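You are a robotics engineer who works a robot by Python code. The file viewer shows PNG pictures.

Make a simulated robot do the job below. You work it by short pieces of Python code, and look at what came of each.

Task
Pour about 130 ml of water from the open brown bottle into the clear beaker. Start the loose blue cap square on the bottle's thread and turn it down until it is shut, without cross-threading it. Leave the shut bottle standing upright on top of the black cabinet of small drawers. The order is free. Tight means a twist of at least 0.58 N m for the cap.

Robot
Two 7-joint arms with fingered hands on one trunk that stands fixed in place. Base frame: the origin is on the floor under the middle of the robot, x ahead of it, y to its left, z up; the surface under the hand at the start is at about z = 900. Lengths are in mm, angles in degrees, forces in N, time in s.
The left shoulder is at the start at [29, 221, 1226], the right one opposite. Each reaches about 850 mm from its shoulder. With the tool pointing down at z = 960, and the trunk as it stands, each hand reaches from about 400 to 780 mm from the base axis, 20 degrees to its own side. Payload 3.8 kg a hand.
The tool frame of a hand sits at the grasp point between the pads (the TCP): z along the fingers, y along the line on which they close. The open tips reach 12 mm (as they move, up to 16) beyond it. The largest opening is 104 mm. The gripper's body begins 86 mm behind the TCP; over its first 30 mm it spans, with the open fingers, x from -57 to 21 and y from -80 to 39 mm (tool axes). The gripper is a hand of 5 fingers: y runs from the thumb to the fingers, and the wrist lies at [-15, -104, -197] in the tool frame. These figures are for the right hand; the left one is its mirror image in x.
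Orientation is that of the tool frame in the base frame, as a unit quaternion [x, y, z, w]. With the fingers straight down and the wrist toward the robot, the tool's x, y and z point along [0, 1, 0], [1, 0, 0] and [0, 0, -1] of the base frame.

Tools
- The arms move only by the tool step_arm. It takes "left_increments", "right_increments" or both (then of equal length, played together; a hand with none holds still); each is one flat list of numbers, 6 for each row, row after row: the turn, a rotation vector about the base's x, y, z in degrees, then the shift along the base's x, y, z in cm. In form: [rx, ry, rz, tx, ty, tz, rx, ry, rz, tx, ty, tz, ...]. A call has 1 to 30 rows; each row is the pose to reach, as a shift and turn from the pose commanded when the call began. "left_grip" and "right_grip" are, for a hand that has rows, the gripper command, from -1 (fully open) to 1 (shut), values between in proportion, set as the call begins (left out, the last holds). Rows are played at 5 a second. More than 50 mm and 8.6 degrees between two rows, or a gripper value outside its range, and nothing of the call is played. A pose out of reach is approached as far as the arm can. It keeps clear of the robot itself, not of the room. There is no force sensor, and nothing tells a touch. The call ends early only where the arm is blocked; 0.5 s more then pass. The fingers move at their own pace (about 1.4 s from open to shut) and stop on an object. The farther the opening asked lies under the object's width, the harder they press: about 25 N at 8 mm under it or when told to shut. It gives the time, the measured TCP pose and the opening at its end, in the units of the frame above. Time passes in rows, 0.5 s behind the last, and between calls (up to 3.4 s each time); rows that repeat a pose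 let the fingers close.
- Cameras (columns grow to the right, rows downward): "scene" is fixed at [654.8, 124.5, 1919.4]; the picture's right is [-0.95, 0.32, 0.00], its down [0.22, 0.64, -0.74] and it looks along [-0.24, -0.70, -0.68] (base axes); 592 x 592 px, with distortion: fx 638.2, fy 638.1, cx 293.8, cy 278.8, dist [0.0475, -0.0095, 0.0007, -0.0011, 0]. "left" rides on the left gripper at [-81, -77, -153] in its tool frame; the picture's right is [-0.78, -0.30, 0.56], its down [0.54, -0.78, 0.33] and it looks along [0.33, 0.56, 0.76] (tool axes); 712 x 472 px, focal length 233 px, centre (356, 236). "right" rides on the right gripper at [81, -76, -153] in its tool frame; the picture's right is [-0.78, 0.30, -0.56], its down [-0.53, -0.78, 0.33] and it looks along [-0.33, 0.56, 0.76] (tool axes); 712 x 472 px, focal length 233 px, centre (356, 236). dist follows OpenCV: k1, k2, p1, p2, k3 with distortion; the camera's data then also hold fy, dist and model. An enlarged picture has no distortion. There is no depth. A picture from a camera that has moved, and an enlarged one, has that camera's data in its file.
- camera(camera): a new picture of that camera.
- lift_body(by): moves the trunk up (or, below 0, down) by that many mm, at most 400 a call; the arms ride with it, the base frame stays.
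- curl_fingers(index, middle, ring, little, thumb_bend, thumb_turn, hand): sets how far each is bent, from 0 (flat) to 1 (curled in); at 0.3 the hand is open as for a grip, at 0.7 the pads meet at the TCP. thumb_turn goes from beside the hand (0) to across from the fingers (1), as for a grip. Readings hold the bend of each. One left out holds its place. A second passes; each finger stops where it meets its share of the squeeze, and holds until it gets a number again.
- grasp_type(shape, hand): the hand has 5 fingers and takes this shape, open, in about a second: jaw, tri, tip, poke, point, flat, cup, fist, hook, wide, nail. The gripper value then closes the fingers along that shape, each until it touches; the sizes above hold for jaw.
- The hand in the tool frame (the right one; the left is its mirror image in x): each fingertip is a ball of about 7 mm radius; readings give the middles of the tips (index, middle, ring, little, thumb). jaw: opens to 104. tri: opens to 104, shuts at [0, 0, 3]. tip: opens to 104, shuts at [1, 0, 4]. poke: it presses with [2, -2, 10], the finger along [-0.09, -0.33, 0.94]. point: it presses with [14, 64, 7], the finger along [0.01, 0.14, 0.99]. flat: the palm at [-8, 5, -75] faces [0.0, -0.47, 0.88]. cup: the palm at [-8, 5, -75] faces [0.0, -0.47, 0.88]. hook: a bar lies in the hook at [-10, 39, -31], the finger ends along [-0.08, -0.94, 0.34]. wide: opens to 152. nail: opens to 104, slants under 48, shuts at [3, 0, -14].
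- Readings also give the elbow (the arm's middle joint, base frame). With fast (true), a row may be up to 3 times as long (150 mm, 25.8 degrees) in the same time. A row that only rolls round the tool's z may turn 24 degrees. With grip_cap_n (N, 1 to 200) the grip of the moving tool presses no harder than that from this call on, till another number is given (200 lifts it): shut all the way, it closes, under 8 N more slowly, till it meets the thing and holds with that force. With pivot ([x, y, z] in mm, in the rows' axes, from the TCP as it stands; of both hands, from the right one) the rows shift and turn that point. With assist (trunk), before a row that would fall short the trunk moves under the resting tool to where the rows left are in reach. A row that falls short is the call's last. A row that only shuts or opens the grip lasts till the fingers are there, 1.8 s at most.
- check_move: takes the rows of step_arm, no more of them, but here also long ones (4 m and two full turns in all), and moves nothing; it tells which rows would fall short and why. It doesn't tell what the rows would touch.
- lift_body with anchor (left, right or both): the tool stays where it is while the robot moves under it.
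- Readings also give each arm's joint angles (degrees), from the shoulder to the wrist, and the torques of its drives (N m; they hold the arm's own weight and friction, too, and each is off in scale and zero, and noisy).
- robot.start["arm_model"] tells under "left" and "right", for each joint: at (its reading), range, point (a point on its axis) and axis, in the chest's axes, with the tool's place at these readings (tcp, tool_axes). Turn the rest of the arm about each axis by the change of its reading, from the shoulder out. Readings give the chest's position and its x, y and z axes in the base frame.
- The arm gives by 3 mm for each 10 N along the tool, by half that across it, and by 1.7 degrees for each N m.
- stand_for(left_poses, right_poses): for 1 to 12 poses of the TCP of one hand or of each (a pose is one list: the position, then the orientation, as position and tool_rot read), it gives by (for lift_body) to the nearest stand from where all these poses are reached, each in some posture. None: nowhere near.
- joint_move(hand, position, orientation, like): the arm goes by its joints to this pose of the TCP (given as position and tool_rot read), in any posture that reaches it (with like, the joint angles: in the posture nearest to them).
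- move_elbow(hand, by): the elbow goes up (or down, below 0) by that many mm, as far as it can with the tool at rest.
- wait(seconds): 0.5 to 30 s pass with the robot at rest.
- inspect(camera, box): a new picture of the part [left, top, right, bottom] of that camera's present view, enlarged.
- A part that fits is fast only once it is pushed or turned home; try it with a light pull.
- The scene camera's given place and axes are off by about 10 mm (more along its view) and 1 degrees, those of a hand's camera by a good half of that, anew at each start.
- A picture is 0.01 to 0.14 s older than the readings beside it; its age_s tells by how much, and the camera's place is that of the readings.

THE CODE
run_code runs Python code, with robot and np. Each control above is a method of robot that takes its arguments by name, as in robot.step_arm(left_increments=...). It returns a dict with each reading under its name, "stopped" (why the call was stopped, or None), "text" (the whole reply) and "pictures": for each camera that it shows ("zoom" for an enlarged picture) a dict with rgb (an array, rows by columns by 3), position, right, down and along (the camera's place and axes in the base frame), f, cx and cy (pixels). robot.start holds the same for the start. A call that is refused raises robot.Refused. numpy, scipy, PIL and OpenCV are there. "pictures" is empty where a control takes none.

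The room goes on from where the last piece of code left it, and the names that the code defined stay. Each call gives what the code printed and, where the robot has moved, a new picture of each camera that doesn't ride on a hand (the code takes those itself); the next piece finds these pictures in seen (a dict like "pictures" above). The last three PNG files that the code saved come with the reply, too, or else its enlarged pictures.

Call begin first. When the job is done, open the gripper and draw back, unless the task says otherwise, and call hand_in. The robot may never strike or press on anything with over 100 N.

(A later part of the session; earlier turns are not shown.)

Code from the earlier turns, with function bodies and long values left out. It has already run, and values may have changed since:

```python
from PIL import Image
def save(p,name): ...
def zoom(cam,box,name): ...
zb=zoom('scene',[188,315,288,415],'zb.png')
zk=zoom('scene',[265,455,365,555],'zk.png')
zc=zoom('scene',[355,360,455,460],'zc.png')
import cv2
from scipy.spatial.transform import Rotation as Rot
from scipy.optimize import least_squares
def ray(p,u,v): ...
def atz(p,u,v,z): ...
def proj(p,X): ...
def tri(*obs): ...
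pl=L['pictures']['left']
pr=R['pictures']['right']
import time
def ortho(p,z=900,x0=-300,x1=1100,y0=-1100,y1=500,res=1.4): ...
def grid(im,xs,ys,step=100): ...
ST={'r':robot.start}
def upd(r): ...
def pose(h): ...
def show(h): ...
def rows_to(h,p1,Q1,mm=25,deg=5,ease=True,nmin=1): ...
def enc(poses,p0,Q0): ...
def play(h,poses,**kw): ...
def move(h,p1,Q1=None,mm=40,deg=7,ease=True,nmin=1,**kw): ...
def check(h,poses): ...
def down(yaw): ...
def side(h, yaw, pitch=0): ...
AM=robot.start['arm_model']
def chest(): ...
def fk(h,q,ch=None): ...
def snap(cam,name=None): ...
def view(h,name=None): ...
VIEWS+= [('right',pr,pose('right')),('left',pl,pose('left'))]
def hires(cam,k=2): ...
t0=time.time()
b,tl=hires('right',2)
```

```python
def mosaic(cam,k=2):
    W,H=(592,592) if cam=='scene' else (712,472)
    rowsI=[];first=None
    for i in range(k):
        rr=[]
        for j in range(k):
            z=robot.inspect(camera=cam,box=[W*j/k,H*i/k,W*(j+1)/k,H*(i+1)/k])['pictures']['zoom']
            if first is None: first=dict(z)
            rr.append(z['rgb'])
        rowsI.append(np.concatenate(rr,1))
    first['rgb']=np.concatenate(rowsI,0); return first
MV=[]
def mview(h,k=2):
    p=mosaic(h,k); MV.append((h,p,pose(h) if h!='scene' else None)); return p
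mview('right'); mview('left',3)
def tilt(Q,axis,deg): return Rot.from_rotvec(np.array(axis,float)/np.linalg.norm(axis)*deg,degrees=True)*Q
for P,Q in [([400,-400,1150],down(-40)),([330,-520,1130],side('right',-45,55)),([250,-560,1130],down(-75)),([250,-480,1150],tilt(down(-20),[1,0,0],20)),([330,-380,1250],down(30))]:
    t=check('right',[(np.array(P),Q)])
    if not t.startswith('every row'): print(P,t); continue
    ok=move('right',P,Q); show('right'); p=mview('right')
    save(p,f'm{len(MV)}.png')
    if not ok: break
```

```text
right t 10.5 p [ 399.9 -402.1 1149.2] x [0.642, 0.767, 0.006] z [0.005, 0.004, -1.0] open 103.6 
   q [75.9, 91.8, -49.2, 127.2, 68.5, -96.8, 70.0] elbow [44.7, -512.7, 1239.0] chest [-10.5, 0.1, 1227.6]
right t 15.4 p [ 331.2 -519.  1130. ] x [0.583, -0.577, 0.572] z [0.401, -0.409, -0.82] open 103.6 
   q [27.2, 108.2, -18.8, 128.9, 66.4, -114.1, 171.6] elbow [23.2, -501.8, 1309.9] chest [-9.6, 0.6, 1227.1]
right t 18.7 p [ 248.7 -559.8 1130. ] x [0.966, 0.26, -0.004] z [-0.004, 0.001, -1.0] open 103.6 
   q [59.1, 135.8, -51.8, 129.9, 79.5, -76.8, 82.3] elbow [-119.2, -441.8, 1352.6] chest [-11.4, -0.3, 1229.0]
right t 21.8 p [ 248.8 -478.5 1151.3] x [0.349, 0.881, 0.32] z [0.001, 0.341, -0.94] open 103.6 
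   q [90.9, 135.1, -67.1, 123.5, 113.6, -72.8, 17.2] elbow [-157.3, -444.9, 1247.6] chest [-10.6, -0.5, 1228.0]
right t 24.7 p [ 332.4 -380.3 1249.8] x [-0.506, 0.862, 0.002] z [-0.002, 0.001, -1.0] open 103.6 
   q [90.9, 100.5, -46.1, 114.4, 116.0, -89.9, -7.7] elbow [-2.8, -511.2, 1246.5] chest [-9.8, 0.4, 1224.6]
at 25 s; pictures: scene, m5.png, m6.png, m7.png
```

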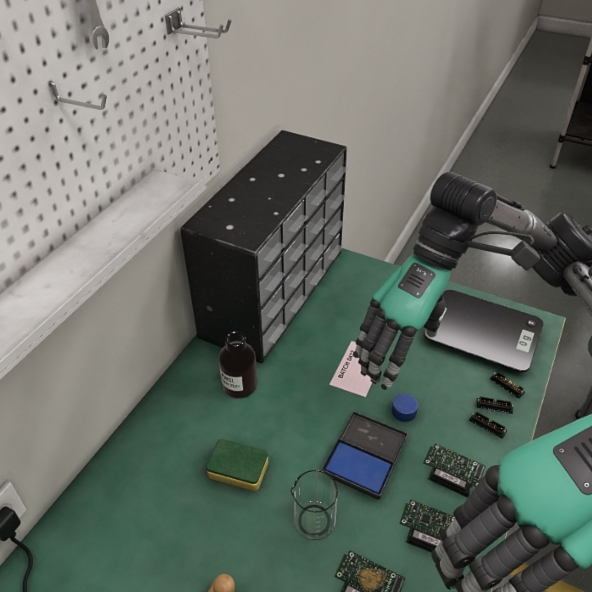

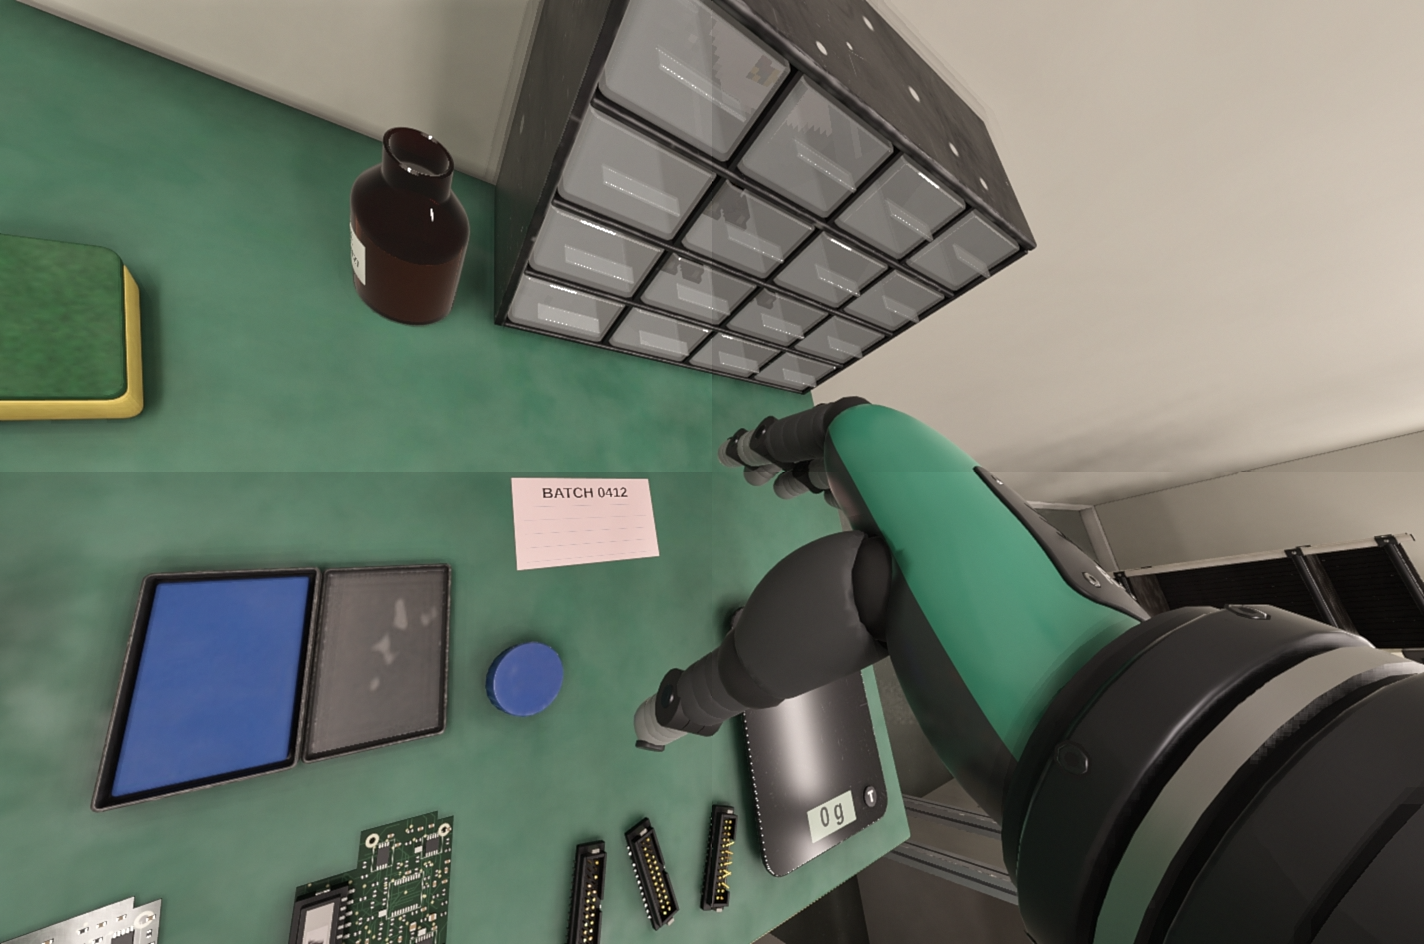

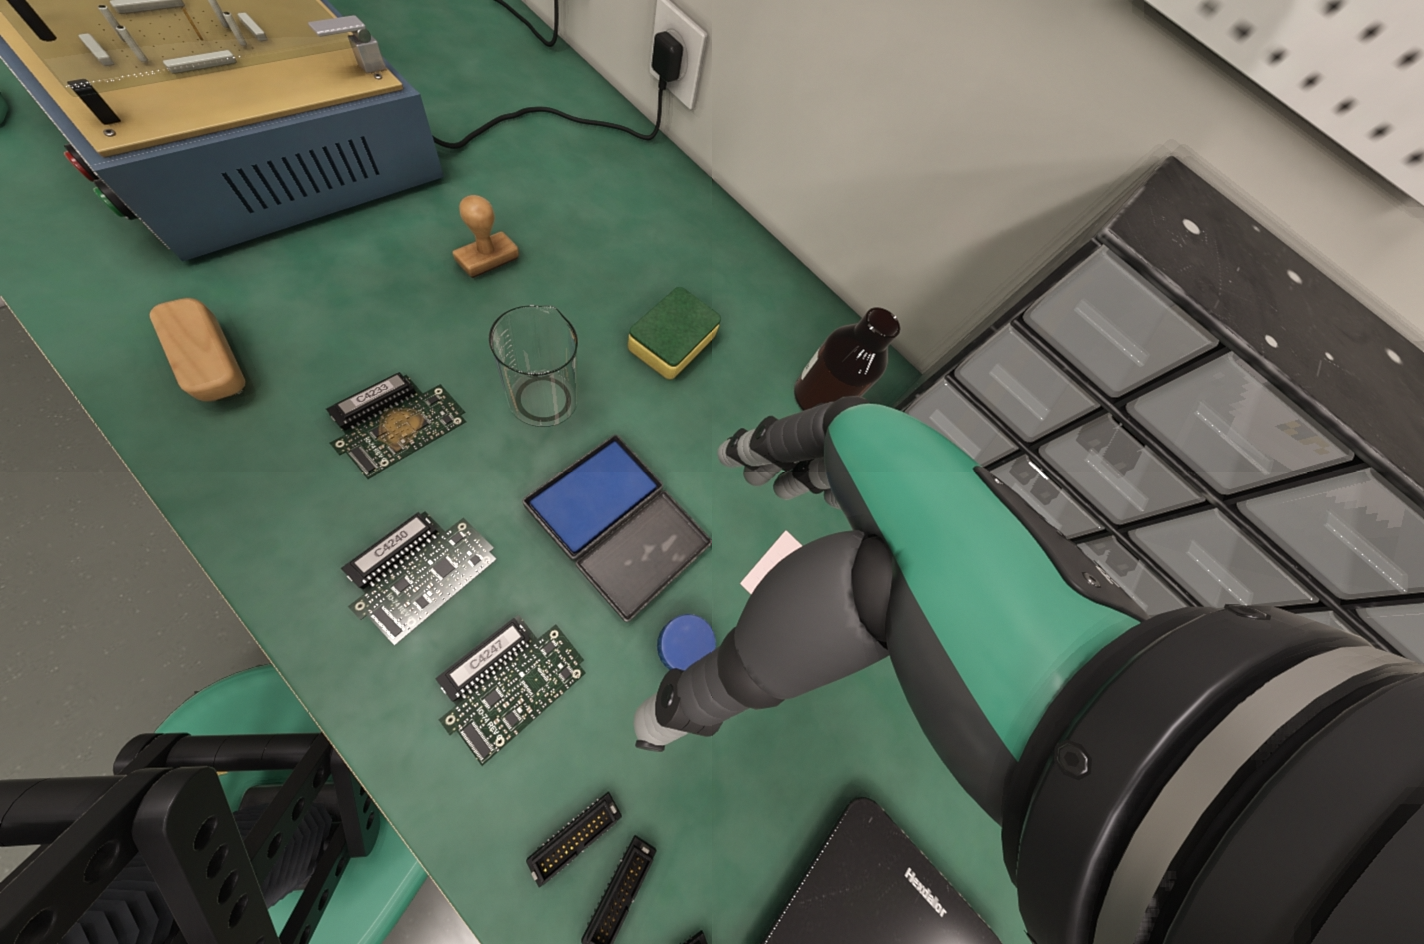

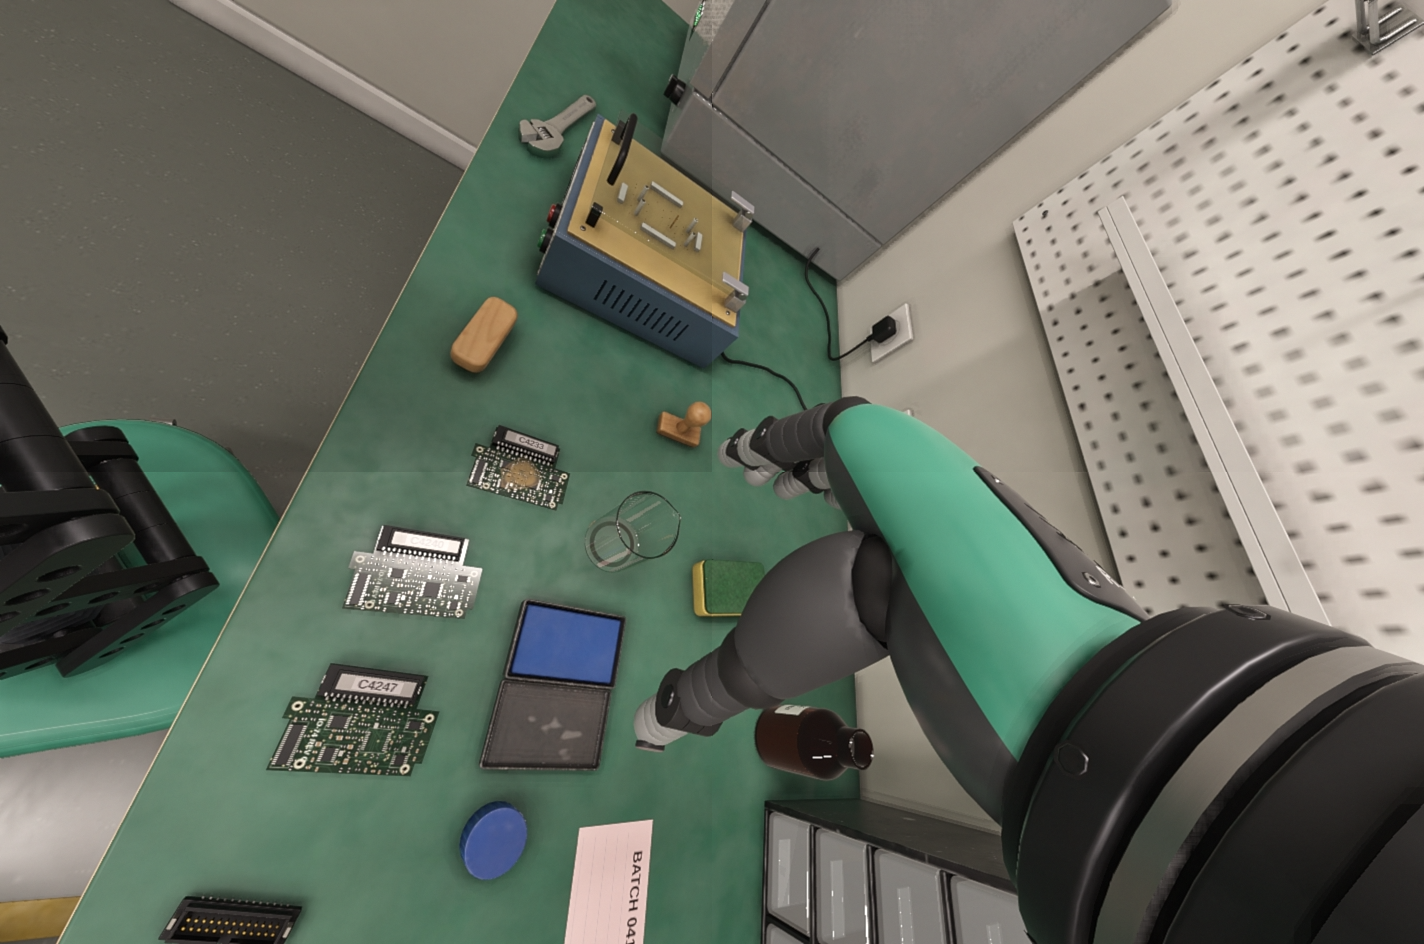

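```python
mview('scene',4)
sift=cv2.SIFT_create(contrastThreshold=0.02)
def feats(p,res=0.6):
    im,xs,ys=ortho(p,902,-200,800,-900,100,res)
    g=cv2.cvtColor(im,cv2.COLOR_RGB2GRAY)
    kp,de=sift.detectAndCompute(g,(g>0).astype(np.uint8))
    xy=np.array([k.pt for k in kp]); P=np.stack([xs[0]-xy[:,1]*res,ys[0]-xy[:,0]*res,np.full(len(xy),902)],1)
    return P,proj(p,P),de,np.array([k.size for k in kp])
F=[feats(p) for h,p,_ in MV]
bf=cv2.BFMatcher()
PAIRS=[]
for i in range(len(MV)):
    for j in range(i+1,len(MV)):
        m=bf.knnMatch(F[i][2],F[j][2],k=2)
        g=[(a.queryIdx,a.trainIdx) for a,b in m if a.distance<0.7*b.distance and np.linalg.norm(F[i][0][a.queryIdx]-F[j][0][a.trainIdx])<35 and F[i][3][a.queryIdx]<20]
        if len(g)<8: continue
        g=np.array(g)
        Hm,inl=cv2.findHomography(F[i][0][g[:,0],:2],F[j][0][g[:,1],:2],cv2.RANSAC,2.0)
        g=g[inl.ravel()>0]
        if len(g)>=8: PAIRS.append((i,j,F[i][1][g[:,0]],F[j][1][g[:,1]]))
        print(i,j,len(g),end='; ')
```

```text
0 1 111; 0 2 122; 0 3 83; 0 4 87; 0 5 45; 0 6 227; 0 7 42; 1 2 111; 1 5 8; 1 6 17; 1 7 26; 2 3 43; 2 4 40; 2 5 20; 2 6 70; 2 7 30; 3 4 127; 3 5 37; 3 6 66; 3 7 45; 4 5 59; 4 6 97; 4 7 55; 5 6 168; 5 7 28; 6 7 51;
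at 25 s; pictures: 083_zoom.png, 084_zoom.png, 085_zoom.png
```

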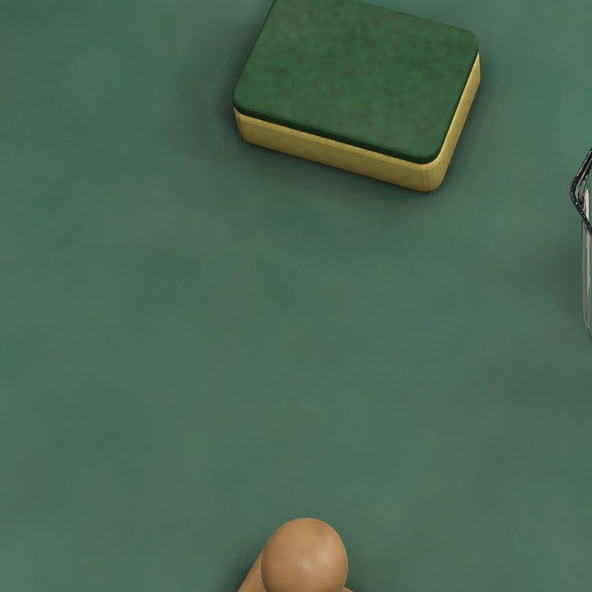

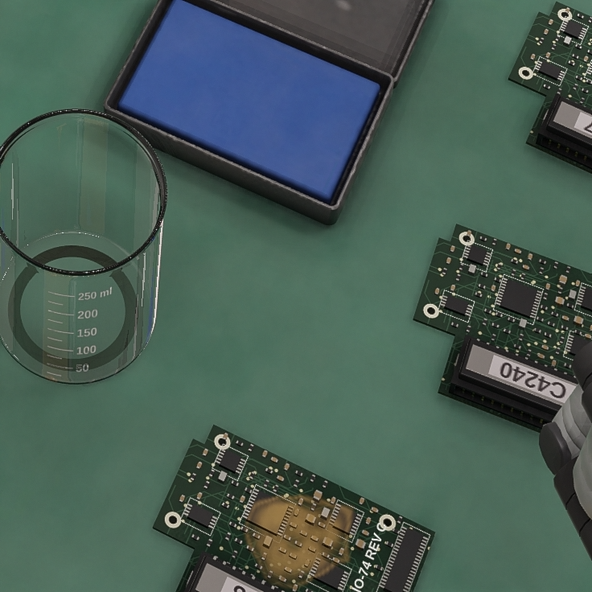

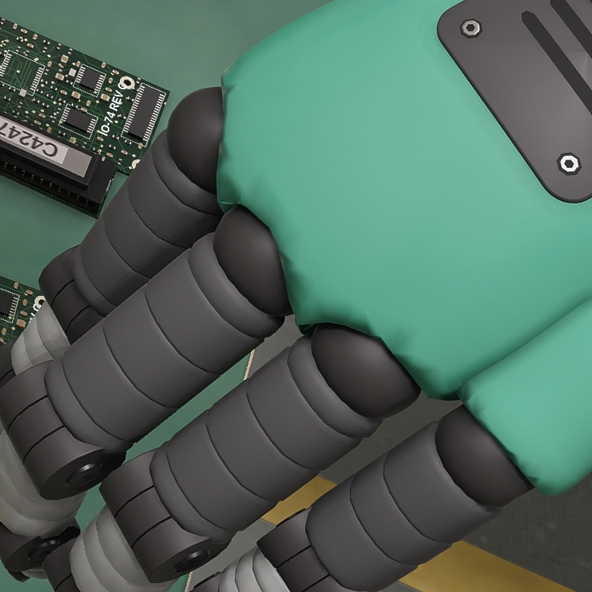

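```python
move('right',[230,-560,1280],down(-30)); mview('right')
for P,Q in [([450,-120,1200],down(-40)),([420,-180,1130],down(-80)),([430,-230,1150],side('left',-50,60)),([480,-60,1200],down(-5))]:
    t=check('left',[(np.array(P),Q)])
    if not t.startswith('every row'): print(P,t); continue
    ok=move('left',P,Q); show('left'); p=mview('left')
    if not ok: break
save(MV[-2][1],'m.png')
```

```text
left t 30.2 p [ 448.3 -119.2 1198.4] x [0.642, 0.767, 0.003] z [0.001, 0.003, -1.0] open 103.8 
   q [110.4, 15.1, -79.5, 93.3, 82.8, -75.5, 42.0] elbow [305.8, 268.4, 1313.2] chest [-10.0, -0.5, 1227.4]
left t 32.3 p [ 422.5 -180.6 1131.1] x [0.985, 0.173, -0.002] z [-0.002, 0.004, -1.0] open 103.8 
   q [97.9, 7.2, -76.9, 84.1, 94.3, -67.1, -2.5] elbow [320.8, 227.3, 1249.7] chest [-10.0, -0.8, 1225.0]
left t 38.3 p [ 429.3 -231.5 1149.1] x [-0.559, 0.662, -0.499] z [0.328, -0.376, -0.867] open 103.8 
   q [114.8, -15.3, -89.9, 81.8, 65.1, -98.2, 144.7] elbow [286.7, 118.2, 1312.8] chest [-8.3, 0.1, 1221.5]
left t 41.0 p [ 480.6  -56.8 1200. ] x [0.088, 0.996, -0.001] z [-0.001, -0.001, -1.0] open 103.8 
   q [116.9, 17.1, -85.6, 94.3, 77.4, -88.2, 72.6] elbow [293.4, 278.6, 1335.7] chest [-9.8, 0.7, 1223.1]
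at 41 s; pictures: scene, m.png
```

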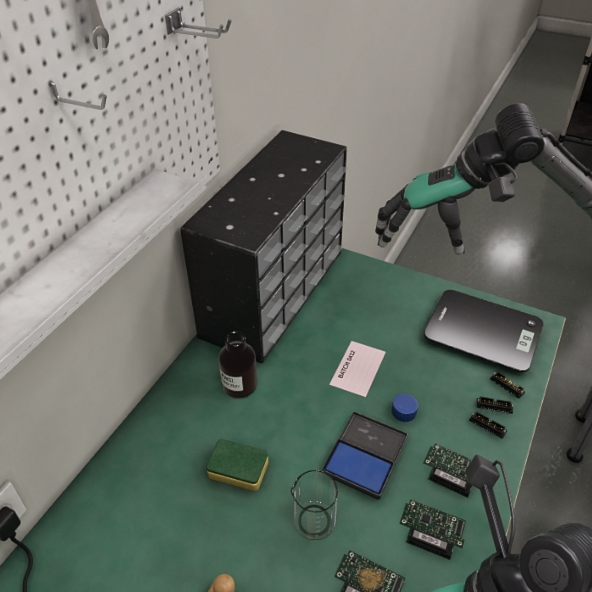

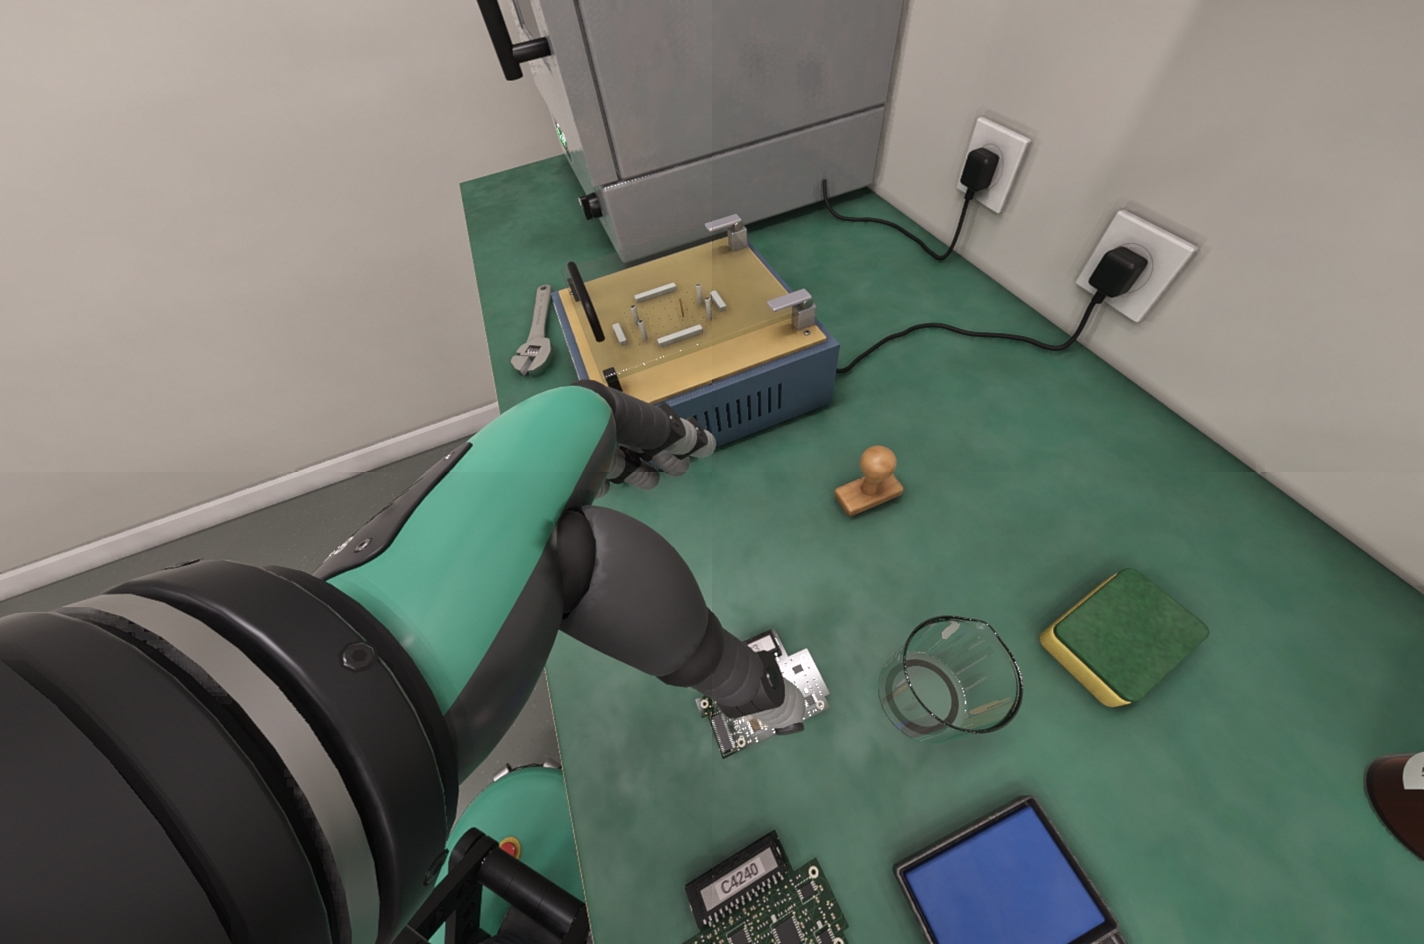

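```python
F=F+[feats(p) for h,p,_ in MV[len(F):]]
PAIRS=[]
for i in range(len(MV)):
    for j in range(i+1,len(MV)):
        m=bf.knnMatch(F[i][2],F[j][2],k=2)
        g=[(a.queryIdx,a.trainIdx) for a,b in m if a.distance<0.7*b.distance and np.linalg.norm(F[i][0][a.queryIdx]-F[j][0][a.trainIdx])<35 and F[i][3][a.queryIdx]<20]
        if len(g)<8: continue
        g=np.array(g)
        Hm,inl=cv2.findHomography(F[i][0][g[:,0],:2],F[j][0][g[:,1],:2],cv2.RANSAC,2.5)
        g=g[inl.ravel()>0]
        if len(g)>=8:
            if len(g)>60: g=g[np.random.RandomState(0).choice(len(g),60,replace=False)]
            PAIRS.append((i,j,F[i][1][g[:,0]],F[j][1][g[:,1]]))
print(len(PAIRS))
# manual off-plane points
def camR(p):
    M=np.stack([p['right'],p['down'],p['along']],1).astype(float); U,_,Vt=np.linalg.svd(M); return U@Vt
names=['right','left','scene']
def unpack(x):
    return {n:x[6*k:6*k+6] for k,n in enumerate(names)}, x[18:].reshape(-1,6)
def cams(x):
    C,E=unpack(x); out=[]
    for (h,p,_),e in zip(MV,E):
        R0=camR(p); d=C[h]+e
        out.append((np.array(p['position'])+R0@d[3:],R0@Rot.from_rotvec(d[:3],degrees=True).as_matrix()))
    return out
def dirs(p,Rm,uv):
    d=np.stack([(uv[:,0]+0.5-p['cx'])/p['f'],(uv[:,1]+0.5-p['cy'])/p['f'],np.ones(len(uv))],1)@Rm.T
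    return d/np.linalg.norm(d,axis=1,keepdims=True)
def mid(o1,d1,o2,d2):
    b=o2-o1;c=(d1*d2).sum(1);b1=d1@b;b2=d2@b
    t1=(b1-c*b2)/(1-c*c);t2=(c*b1-b2)/(1-c*c)
    return (o1+d1*t1[:,None]+o2+d2*t2[:,None])/2
def resid(x,ret=False):
    cs=cams(x); C,E=unpack(x); r=[];PT=[]
    for i,j,a,b in PAIRS:
        o1,R1=cs[i];o2,R2=cs[j]; d1=dirs(MV[i][1],R1,a);d2=dirs(MV[j][1],R2,b)
        z=x[-1] if False else None
        n=np.cross(d1,d2);n/=np.linalg.norm(n,axis=1,keepdims=True)
        r.append((n@(o2-o1))/0.6)
        X=mid(o1,d1,o2,d2); PT.append(X)
    if ret: return PT
    # board features share one height (unknown)
    Z=np.concatenate([X[:,2] for X in PT]); r.append((Z-np.median(Z))/2.0)
    pri=[C['right']/[.6,.6,.6,5,5,5],C['left']/[.6,.6,.6,5,5,5],C['scene']/[1,1,1,10,10,15],(E/[.08,.08,.08,.3,.3,.3]).ravel()]
    r=np.concatenate(r); r=np.sign(r)*np.sqrt(2*np.log1p(r*r/2))*0.5
    return np.concatenate([r]+pri)
x0=np.zeros(18+6*len(MV))
t0=time.time()
sol=least_squares(resid,x0,max_nfev=40)
C,E=unpack(sol.x); print(C,time.time()-t0); print(E)
PT=np.concatenate(resid(sol.x,True)); print(np.percentile(PT[:,2],[5,25,50,75,95]))
print(np.sqrt(np.diag(np.linalg.inv(sol.jac.T@sol.jac)))[:18])
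print(np.sqrt(np.mean(resid(x0)**2)),np.sqrt(np.mean(sol.fun**2)))
```

```text
72
{'right': array([-0.63,  0.39,  0.36,  1.66, -7.75, -6.58]), 'left': array([ 0.26, -0.2 ,  0.19, -6.39,  1.97, -7.85]), 'scene': array([ 0.57, -0.52, -0.47, -6.98,  8.6 ,  9.  ])} 41.935097217559814
[[-0.08 -0.03 -0.16  0.05 -0.19 -0.65]
 [-0.08  0.07 -0.1   0.17  0.02 -0.01]
 [-0.07  0.03  0.02 -0.05  0.34  0.38]
 [ 0.08  0.01  0.08  0.01 -0.03  0.07]
 [-0.   -0.1   0.03 -0.28 -0.15 -0.05]
 [ 0.06  0.12  0.07  0.04 -0.2   0.01]
 [ 0.    0.   -0.04  0.06  0.13  0.14]
 [ 0.   -0.   -0.   -0.01  0.01  0.  ]
 [ 0.   -0.04  0.    0.17  0.06  0.08]
 [-0.05 -0.07 -0.01 -0.07  0.21  0.23]
 [ 0.08  0.01  0.02  0.09 -0.02 -0.13]
 [ 0.01 -0.02  0.09 -0.17 -0.11 -0.15]
 [ 0.05  0.   -0.   -0.03 -0.09  0.03]]
[901.8  903.05 903.68 904.83 916.98]
[0.05 0.06 0.06 0.51 0.34 0.8  0.07 0.06 0.06 0.58 0.52 0.82 0.13 0.11 0.11 1.82 2.38 1.19]
1.1320750794445673 0.40292408198584234
at 41 s; pictures: none, as the robot has not moved
```

```python
CAL={k:v.copy() for k,v in C.items()}
def fix(p,cam,e=0):
    q=dict(p); R0=camR(p); d=CAL[cam]+e; R1=R0@Rot.from_rotvec(d[:3],degrees=True).as_matrix()
    q['position']=np.array(p['position'])+R0@d[3:]; q['right'],q['down'],q['along']=R1.T
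    if p.get('dist') is None: q['cx']=p['cx']-0.5;q['cy']=p['cy']-0.5
    return q
FM=[fix(p,h,e) for (h,p,_),e in zip(MV,E)]
def zm(cam,box,name=None):
    p=fix(robot.inspect(camera=cam,box=[float(b) for b in box])['pictures']['zoom'],cam)
    if name: save(p,name)
    return p
def shot(cam,name=None):
    return fix(snap(cam,name),cam)
def zat(cam,X,half,name=None):
    p=shot(cam); u,v=proj(p,X)[0]; H,W=p['rgb'].shape[:2]
    hw=half*W/H; u=np.clip(u,hw,W-hw); v=np.clip(v,half,H-half)
    return zm(cam,[u-hw,v-half,u+hw,v+half],name)
def tips(h):
    p,Q=pose(h); return p+Q.apply(np.array(ST['r'][h+'_fingertips']))
def draw(p,curves=(),pts=(),name=None,scale=1):
    im=np.ascontiguousarray(p['rgb']).copy()
    if scale!=1: im=cv2.resize(im,None,fx=scale,fy=scale,interpolation=cv2.INTER_CUBIC)
    for c in curves:
        uv=(proj(p,c)+0.5)*scale-0.5
        for a in uv: 
            if np.all(np.abs(a)<1e4): cv2.circle(im,(int(round(a[0])),int(round(a[1]))),1,(255,255,0),-1)
    for X in pts:
        a=((proj(p,X)+0.5)*scale-0.5)[0]; cv2.drawMarker(im,(int(round(a[0])),int(round(a[1]))),(255,0,0),cv2.MARKER_CROSS,10,1)
    if name: Image.fromarray(im).save(name)
    return im
def circ(c,r,n=48,ax=(0,0,1)):
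    ax=np.array(ax,float);ax/=np.linalg.norm(ax);e1=np.cross(ax,[0.3,1,0.1]);e1/=np.linalg.norm(e1);e2=np.cross(ax,e1)
    t=np.linspace(0,2*np.pi,n,endpoint=False); return np.array(c,float)+r*(np.outer(np.cos(t),e1)+np.outer(np.sin(t),e2))
a=zm('right',[290,180,470,390]); draw(a,pts=tips('right'),name='a.png')
a=zm('left',[240,180,420,390]); draw(a,pts=tips('left'),name='b.png')
Zb,Zk,Zc=fix(zb,'scene'),fix(zk,'scene'),fix(zc,'scene')
print('card',tri((FM[4],511.5,478),(FM[6],652.5,820)), tri((FM[4],517,570),(FM[6],579,827),(FM[5],741,583)))
print('mouth',tri((Zb,281,142),(FM[4],418,152),(FM[5],882,323),(FM[6],861,749)))
print('beaker',tri((Zk,295,216),(FM[5],534,340),(FM[6],648,524),(FM[11],963,674)))
print('cap',tri((Zc,298,258),(FM[4],528,678),(FM[6],491,843)))
print('cab FL bottom',tri((FM[4],494,323),(FM[6],765,802),(Zb,441,288)))
S=FM[7]
print('cab top FL',tri((S,1023,1008),(FM[5],1103,236)),'top BL',tri((S,724,916),(FM[5],1172,155)),'top FR',tri((S,1386,588),(FM[4],1036,246)))
save(dict(rgb=S['rgb'][300:1500,500:1700]),'c.png')
```

```text
card (array([ 344.5 , -620.2 ,  907.31]), [0.1, 0.1]) (array([ 289.15, -571.47,  901.4 ]), [0.4, 0.6, 0.9])
mouth (array([ 515.69, -676.93, 1036.83]), [1.9, 0.9, 0.4, 1.3])
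beaker (array([ 467.85, -365.94,  993.16]), [1.3, 0.8, 0.5, 2.3])
cap (array([ 231.37, -516.61,  923.42]), [2.1, 1.0, 2.4])
cab FL bottom (array([ 457.63, -715.51,  903.53]), [0.5, 1.8, 2.0])
cab top FL (array([ 456.9 , -717.43, 1196.18]), [1.2, 1.2]) top BL (array([ 567.12, -822.3 , 1199.22]), [4.0, 4.0]) top FR (array([ 181.23, -986.5 , 1201.85]), [1.4, 1.4])
at 41 s; pictures: a.png, b.png, c.png
```

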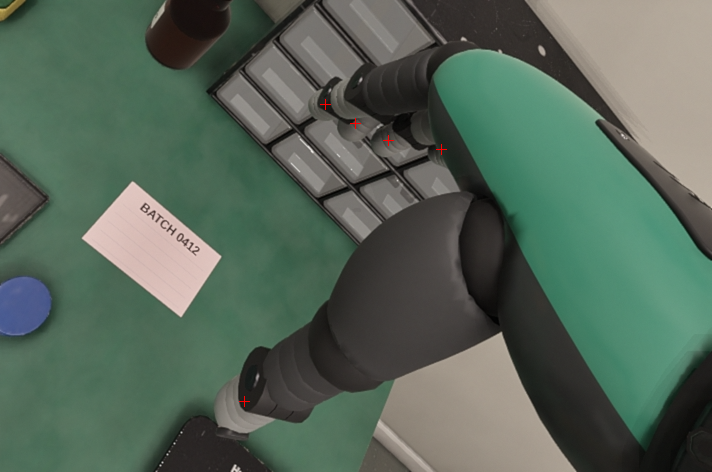

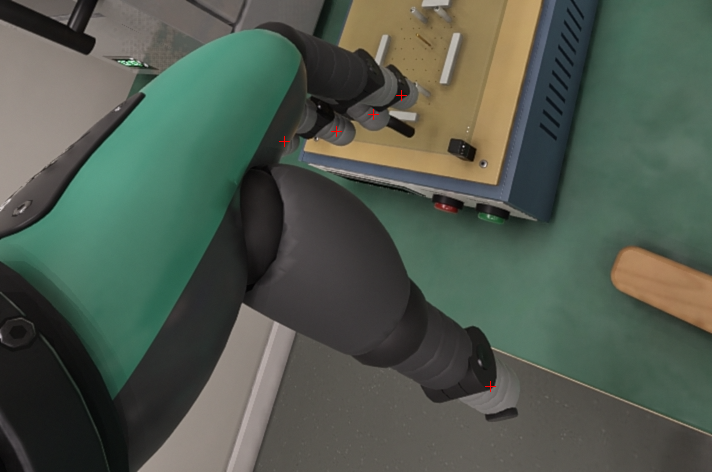

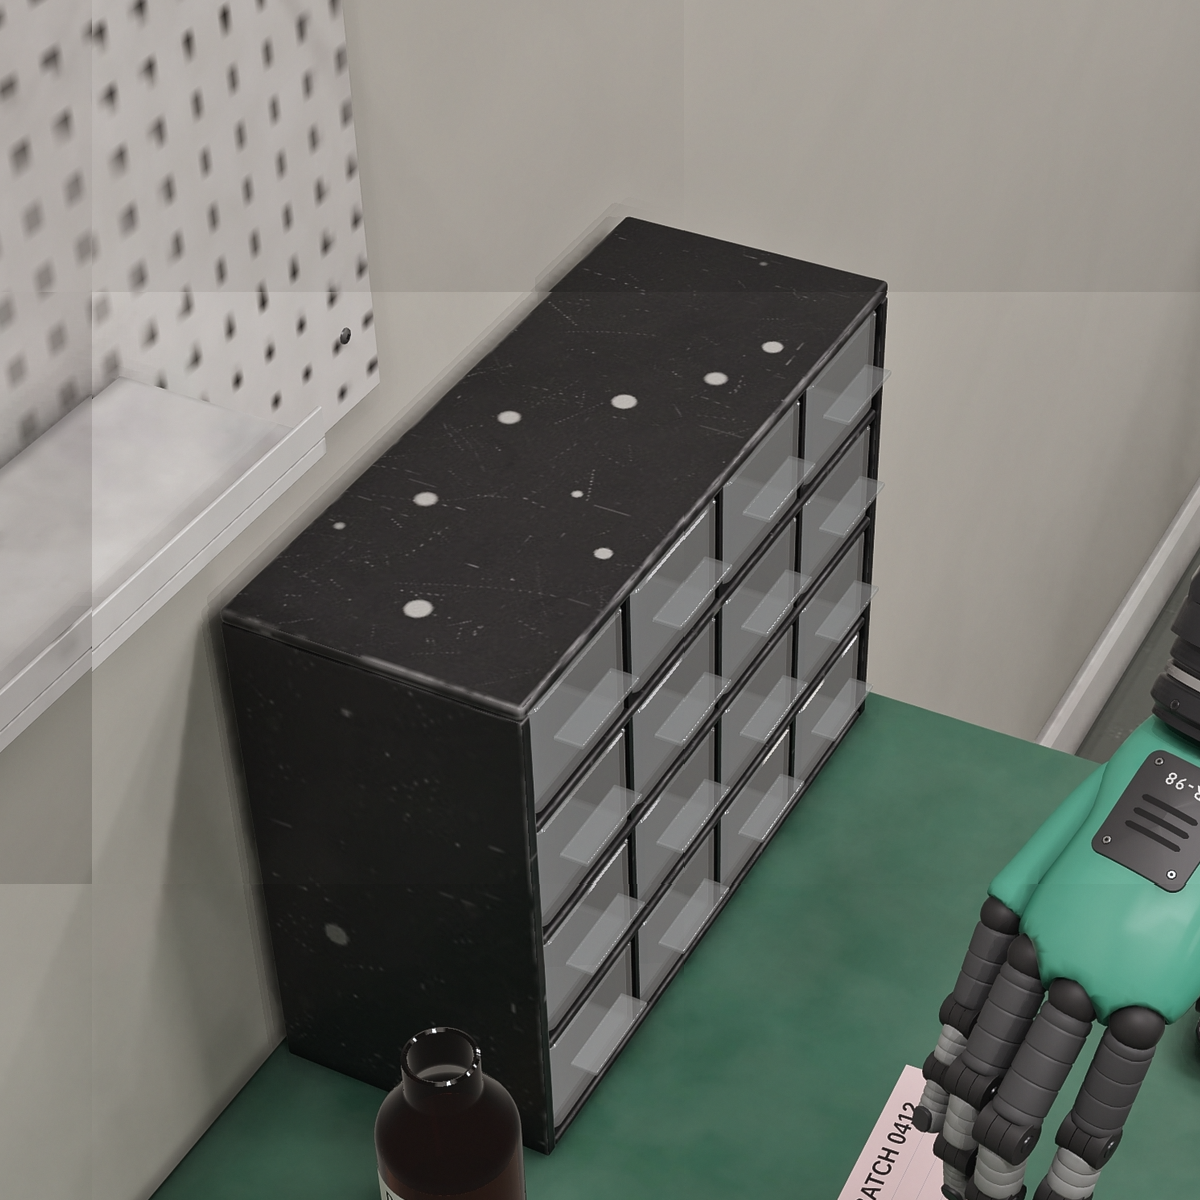

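```python
def fitcirc(obs,c0,r0,fixz=None):
    # obs: list of (p, [(u,v),...]) on a level circle
    def f(x):
        z=x[2] if fixz is None else fixz
        return [np.hypot(*(atz(p,u,v,z)[:2]-x[:2]))-x[3] for p,uv in obs for u,v in uv]+[1e-4*(x[2]-c0[2])]
    s_=least_squares(f,list(c0)+[r0]); x=s_.x.copy()
    if fixz is not None: x[2]=fixz
    return x,np.round(s_.fun[:-1],1)
print('mouth',fitcirc([(Zb,[(222,143),(340,142),(281,99),(283,187),(238,113),(326,171)])],[515,-677,1037],18,1037))
print('base',fitcirc([(Zb,[(300,494),(212,450),(245,481),(370,473),(408,420)])],[515,-677,900],36,900.5))
print('beaker rim',fitcirc([(Zk,[(298,93),(432,215),(298,339),(200,298),(392,302),(200,132),(390,125)])],[467,-366,993],36,993))
print('beaker base',fitcirc([(Zk,[(290,499),(200,458),(385,455),(240,488),(340,488)])],[467,-366,900],34,900.5))
print('cap top',fitcirc([(Zc,[(224,258),(373,262),(298,199),(298,319)])],[231,-516,923],24,924))
print('cap base',fitcirc([(Zc,[(217,305),(295,366),(245,350),(345,347)])],[231,-516,900],24,900))
print('shelf corner',tri((S,500+326,300+448),(fix(VIEWS[2][1],'right'),525,108)), 'peg corner',tri((S,500+380,300+385),(fix(VIEWS[2][1],'right'),517,202)))
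def crop(p,X,half,k):
    u,v=proj(p,X)[0]; u0=int(u-half);v0=int(v-half); q=dict(p)
    im=cv2.getRectSubPix(p['rgb'],(2*half,2*half),(u0+half-0.5,v0+half-0.5))
    q['rgb']=cv2.resize(im,None,fx=k,fy=k,interpolation=cv2.INTER_CUBIC)
    q['f']=p['f']*k;q['cx']=(p['cx']-u0+0.5)*k-0.5;q['cy']=(p['cy']-v0+0.5)*k-0.5;return q
B0=np.array([515.5,-677,900.])
cs=[crop(FM[i],B0+[0,0,70],h,k) for i,h,k in ((2,120,3),(3,120,3),(4,120,3),(6,90,4))]
ims=[np.clip((c['rgb']/255.)**0.6*255,0,255).astype(np.uint8) for c in cs]
Image.fromarray(np.concatenate([np.concatenate(ims[:2],1),np.concatenate(ims[2:],1)],0)).save('a.png')
```

```text
mouth (array([ 515.86, -674.06, 1037.  ,   18.64]), array([-0.3, -0.3, -0.1, -0. ,  0.4,  0.3]))
base (array([ 514.77, -677.56,  900.5 ,   34.53]), array([ 0., -0.,  0., -0.,  0.]))
beaker rim (array([ 467.51, -365.69,  993.  ,   35.33]), array([-0.1, -0.1,  0.3,  0.3, -0.6, -0.5,  0.6]))
beaker base (array([ 467.89, -366.16,  900.5 ,   33.14]), array([ 0.1, -0.1,  0.1,  0.1, -0.2]))
cap top (array([ 232.09, -518.47,  924.  ,   23.7 ]), array([-0., -0.,  0.,  0.]))
cap base (array([ 233.6 , -517.23,  900.  ,   22.51]), array([-0., -0.,  0.,  0.]))
shelf corner (array([ 528.99, -712.96, 1352.  ]), [4.6, 4.6]) peg corner (array([ 471.24, -903.74, 1251.66]), [3.1, 3.1])
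at 41 s; pictures: a.png
```

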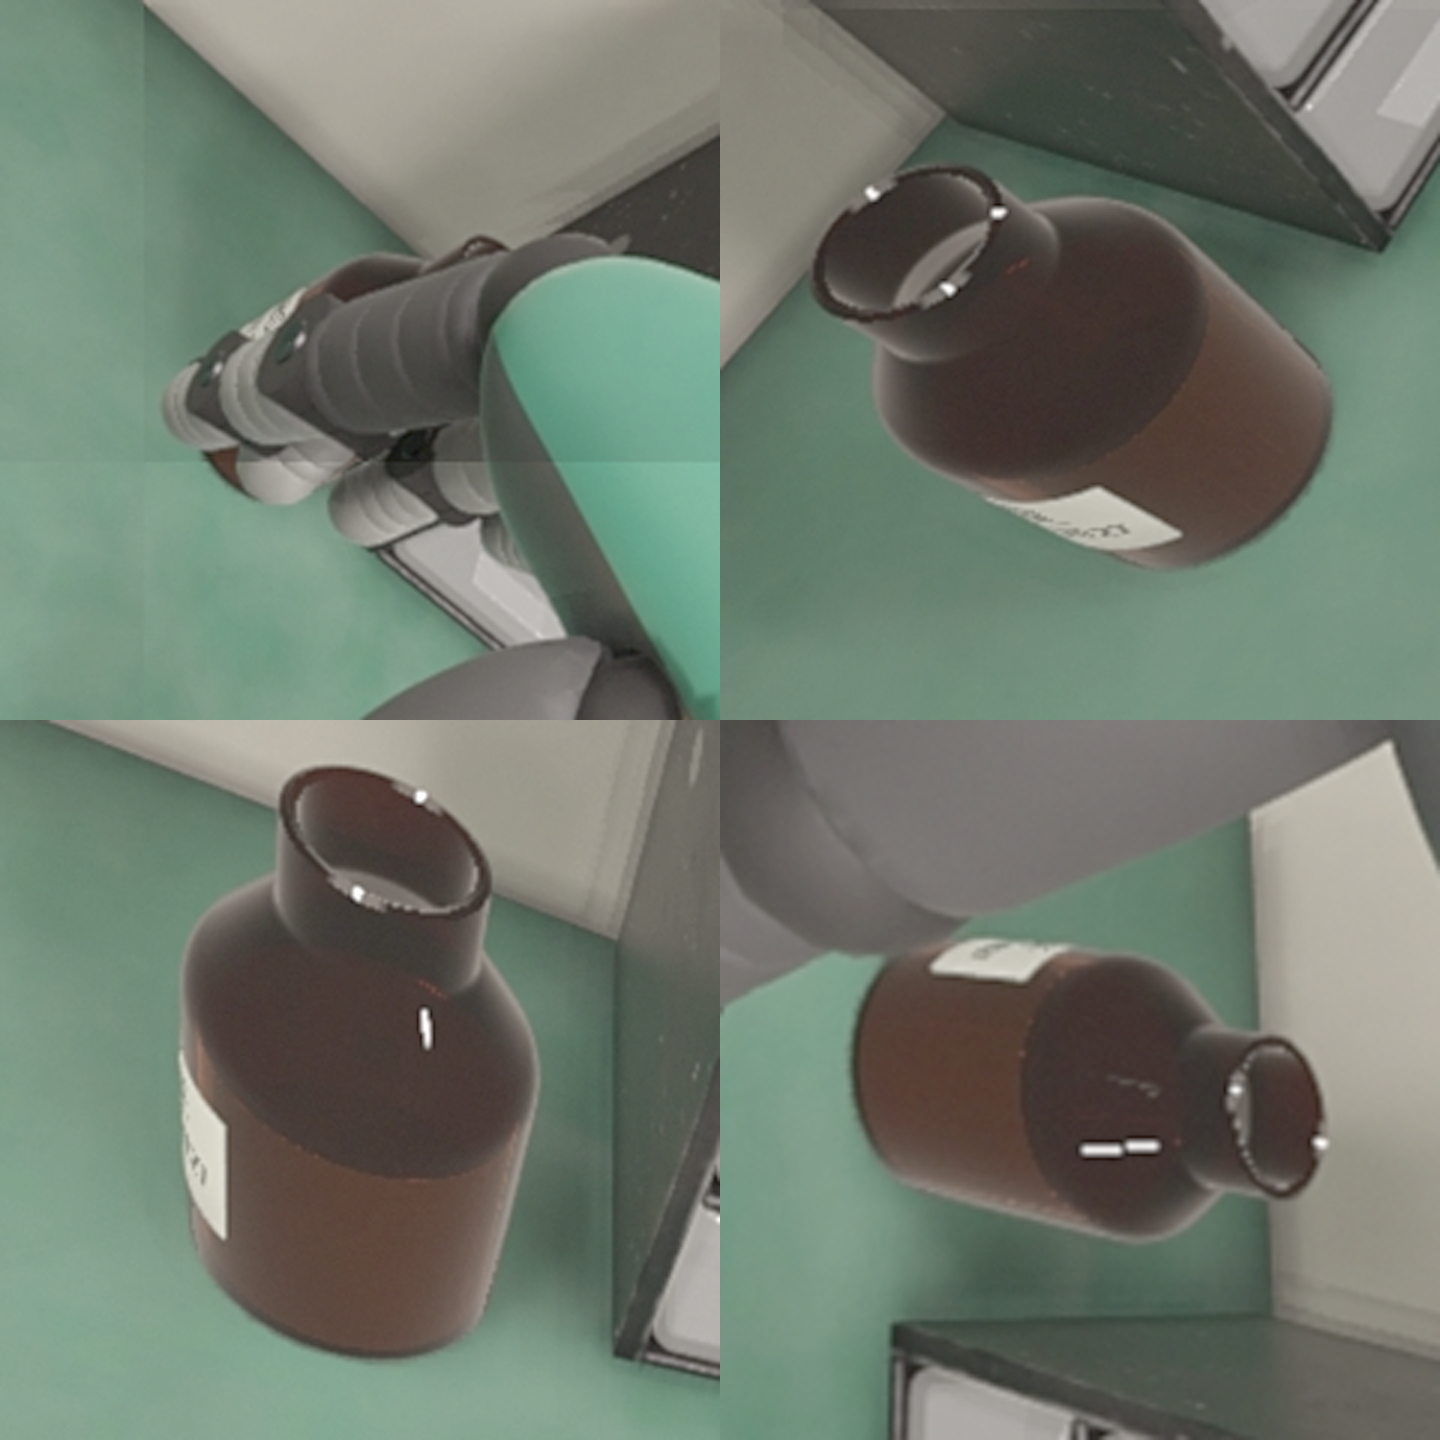

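```python
def off(l,du,dv): return [(u-du,v-dv) for u,v in l]
print('mouth',fitcirc([(cs[1],off([(812,265),(850,200),(935,164),(1000,185),(950,290),(870,322),(825,305)],720,0)),(cs[2],off([(279,800),(335,765),(430,795),(493,885),(445,919),(350,895)],0,720)),(cs[3],off([(1275,1037),(1323,1120),(1285,1198),(1230,1120)],720,720)),(Zb,[(222,143),(340,142),(281,99),(283,187)])],[515,-677,1037],18))
print('water',fitcirc([(cs[1],off([(1207,300),(1190,375),(1130,437),(1060,472)],720,0)),(cs[2],off([(230,1105),(300,1152),(400,1178),(480,1160)],0,720)),(cs[3],off([(1022,1100),(1035,1020),(1050,1180)],720,720))],[515,-677,975],34))
print('base',fitcirc([(cs[1],off([(1332,410),(1290,505),(1200,568)],720,0)),(cs[2],off([(230,1300),(380,1358),(460,1340)],0,720)),(cs[3],off([(852,1060),(880,965),(880,1160)],720,720)),(Zb,[(300,494),(212,450),(245,481),(370,473),(408,420)])],[515,-677,900],34))
B0=np.array([515.3,-676.8,900.])
prof=[(1,34.5),(74,35),(95,35),(116,18.5),(138,18.5)]
ims=[]
for c in cs[1:]+[crop(FM[7],B0+[0,0,70],180,2)]:
    c=dict(c);c['rgb']=np.clip((c['rgb']/255.)**0.6*255,0,255).astype(np.uint8)
    ims.append(draw(c,[circ(B0+[0,0,z],r,60) for z,r in prof]))
Image.fromarray(np.concatenate([np.concatenate(ims[:2],1),np.concatenate(ims[2:],1)],0)).save('a.png')
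```

```text
mouth (array([ 515.77, -677.54, 1037.07,   18.34]), array([-0.2,  1.4,  0.9,  1. , -1.2, -0.8, -1. , -0.2,  0.1,  1. ,  0.5, -0.7, -0.5, -0.4,  0.3, -0.2, -1.2, -0.6,  1.3, -3.2,  3.8]))
water (array([ 510.82, -671.11,  983.91,   30.11]), array([-0.2, -0.5, -1.3, -0.7,  1.7,  1.1,  0.4,  0.2,  0.1, -0.8, -0.2]))
base (array([ 516.36, -676.68,  905.89,   35.27]), array([-0. , -1.4, -0.5, -1. , -0.5,  0.9, -1.7, -1.2, -0.4,  2.1, -0.9,  0.8,  2.5,  1.3]))
at 41 s; pictures: a.png
```

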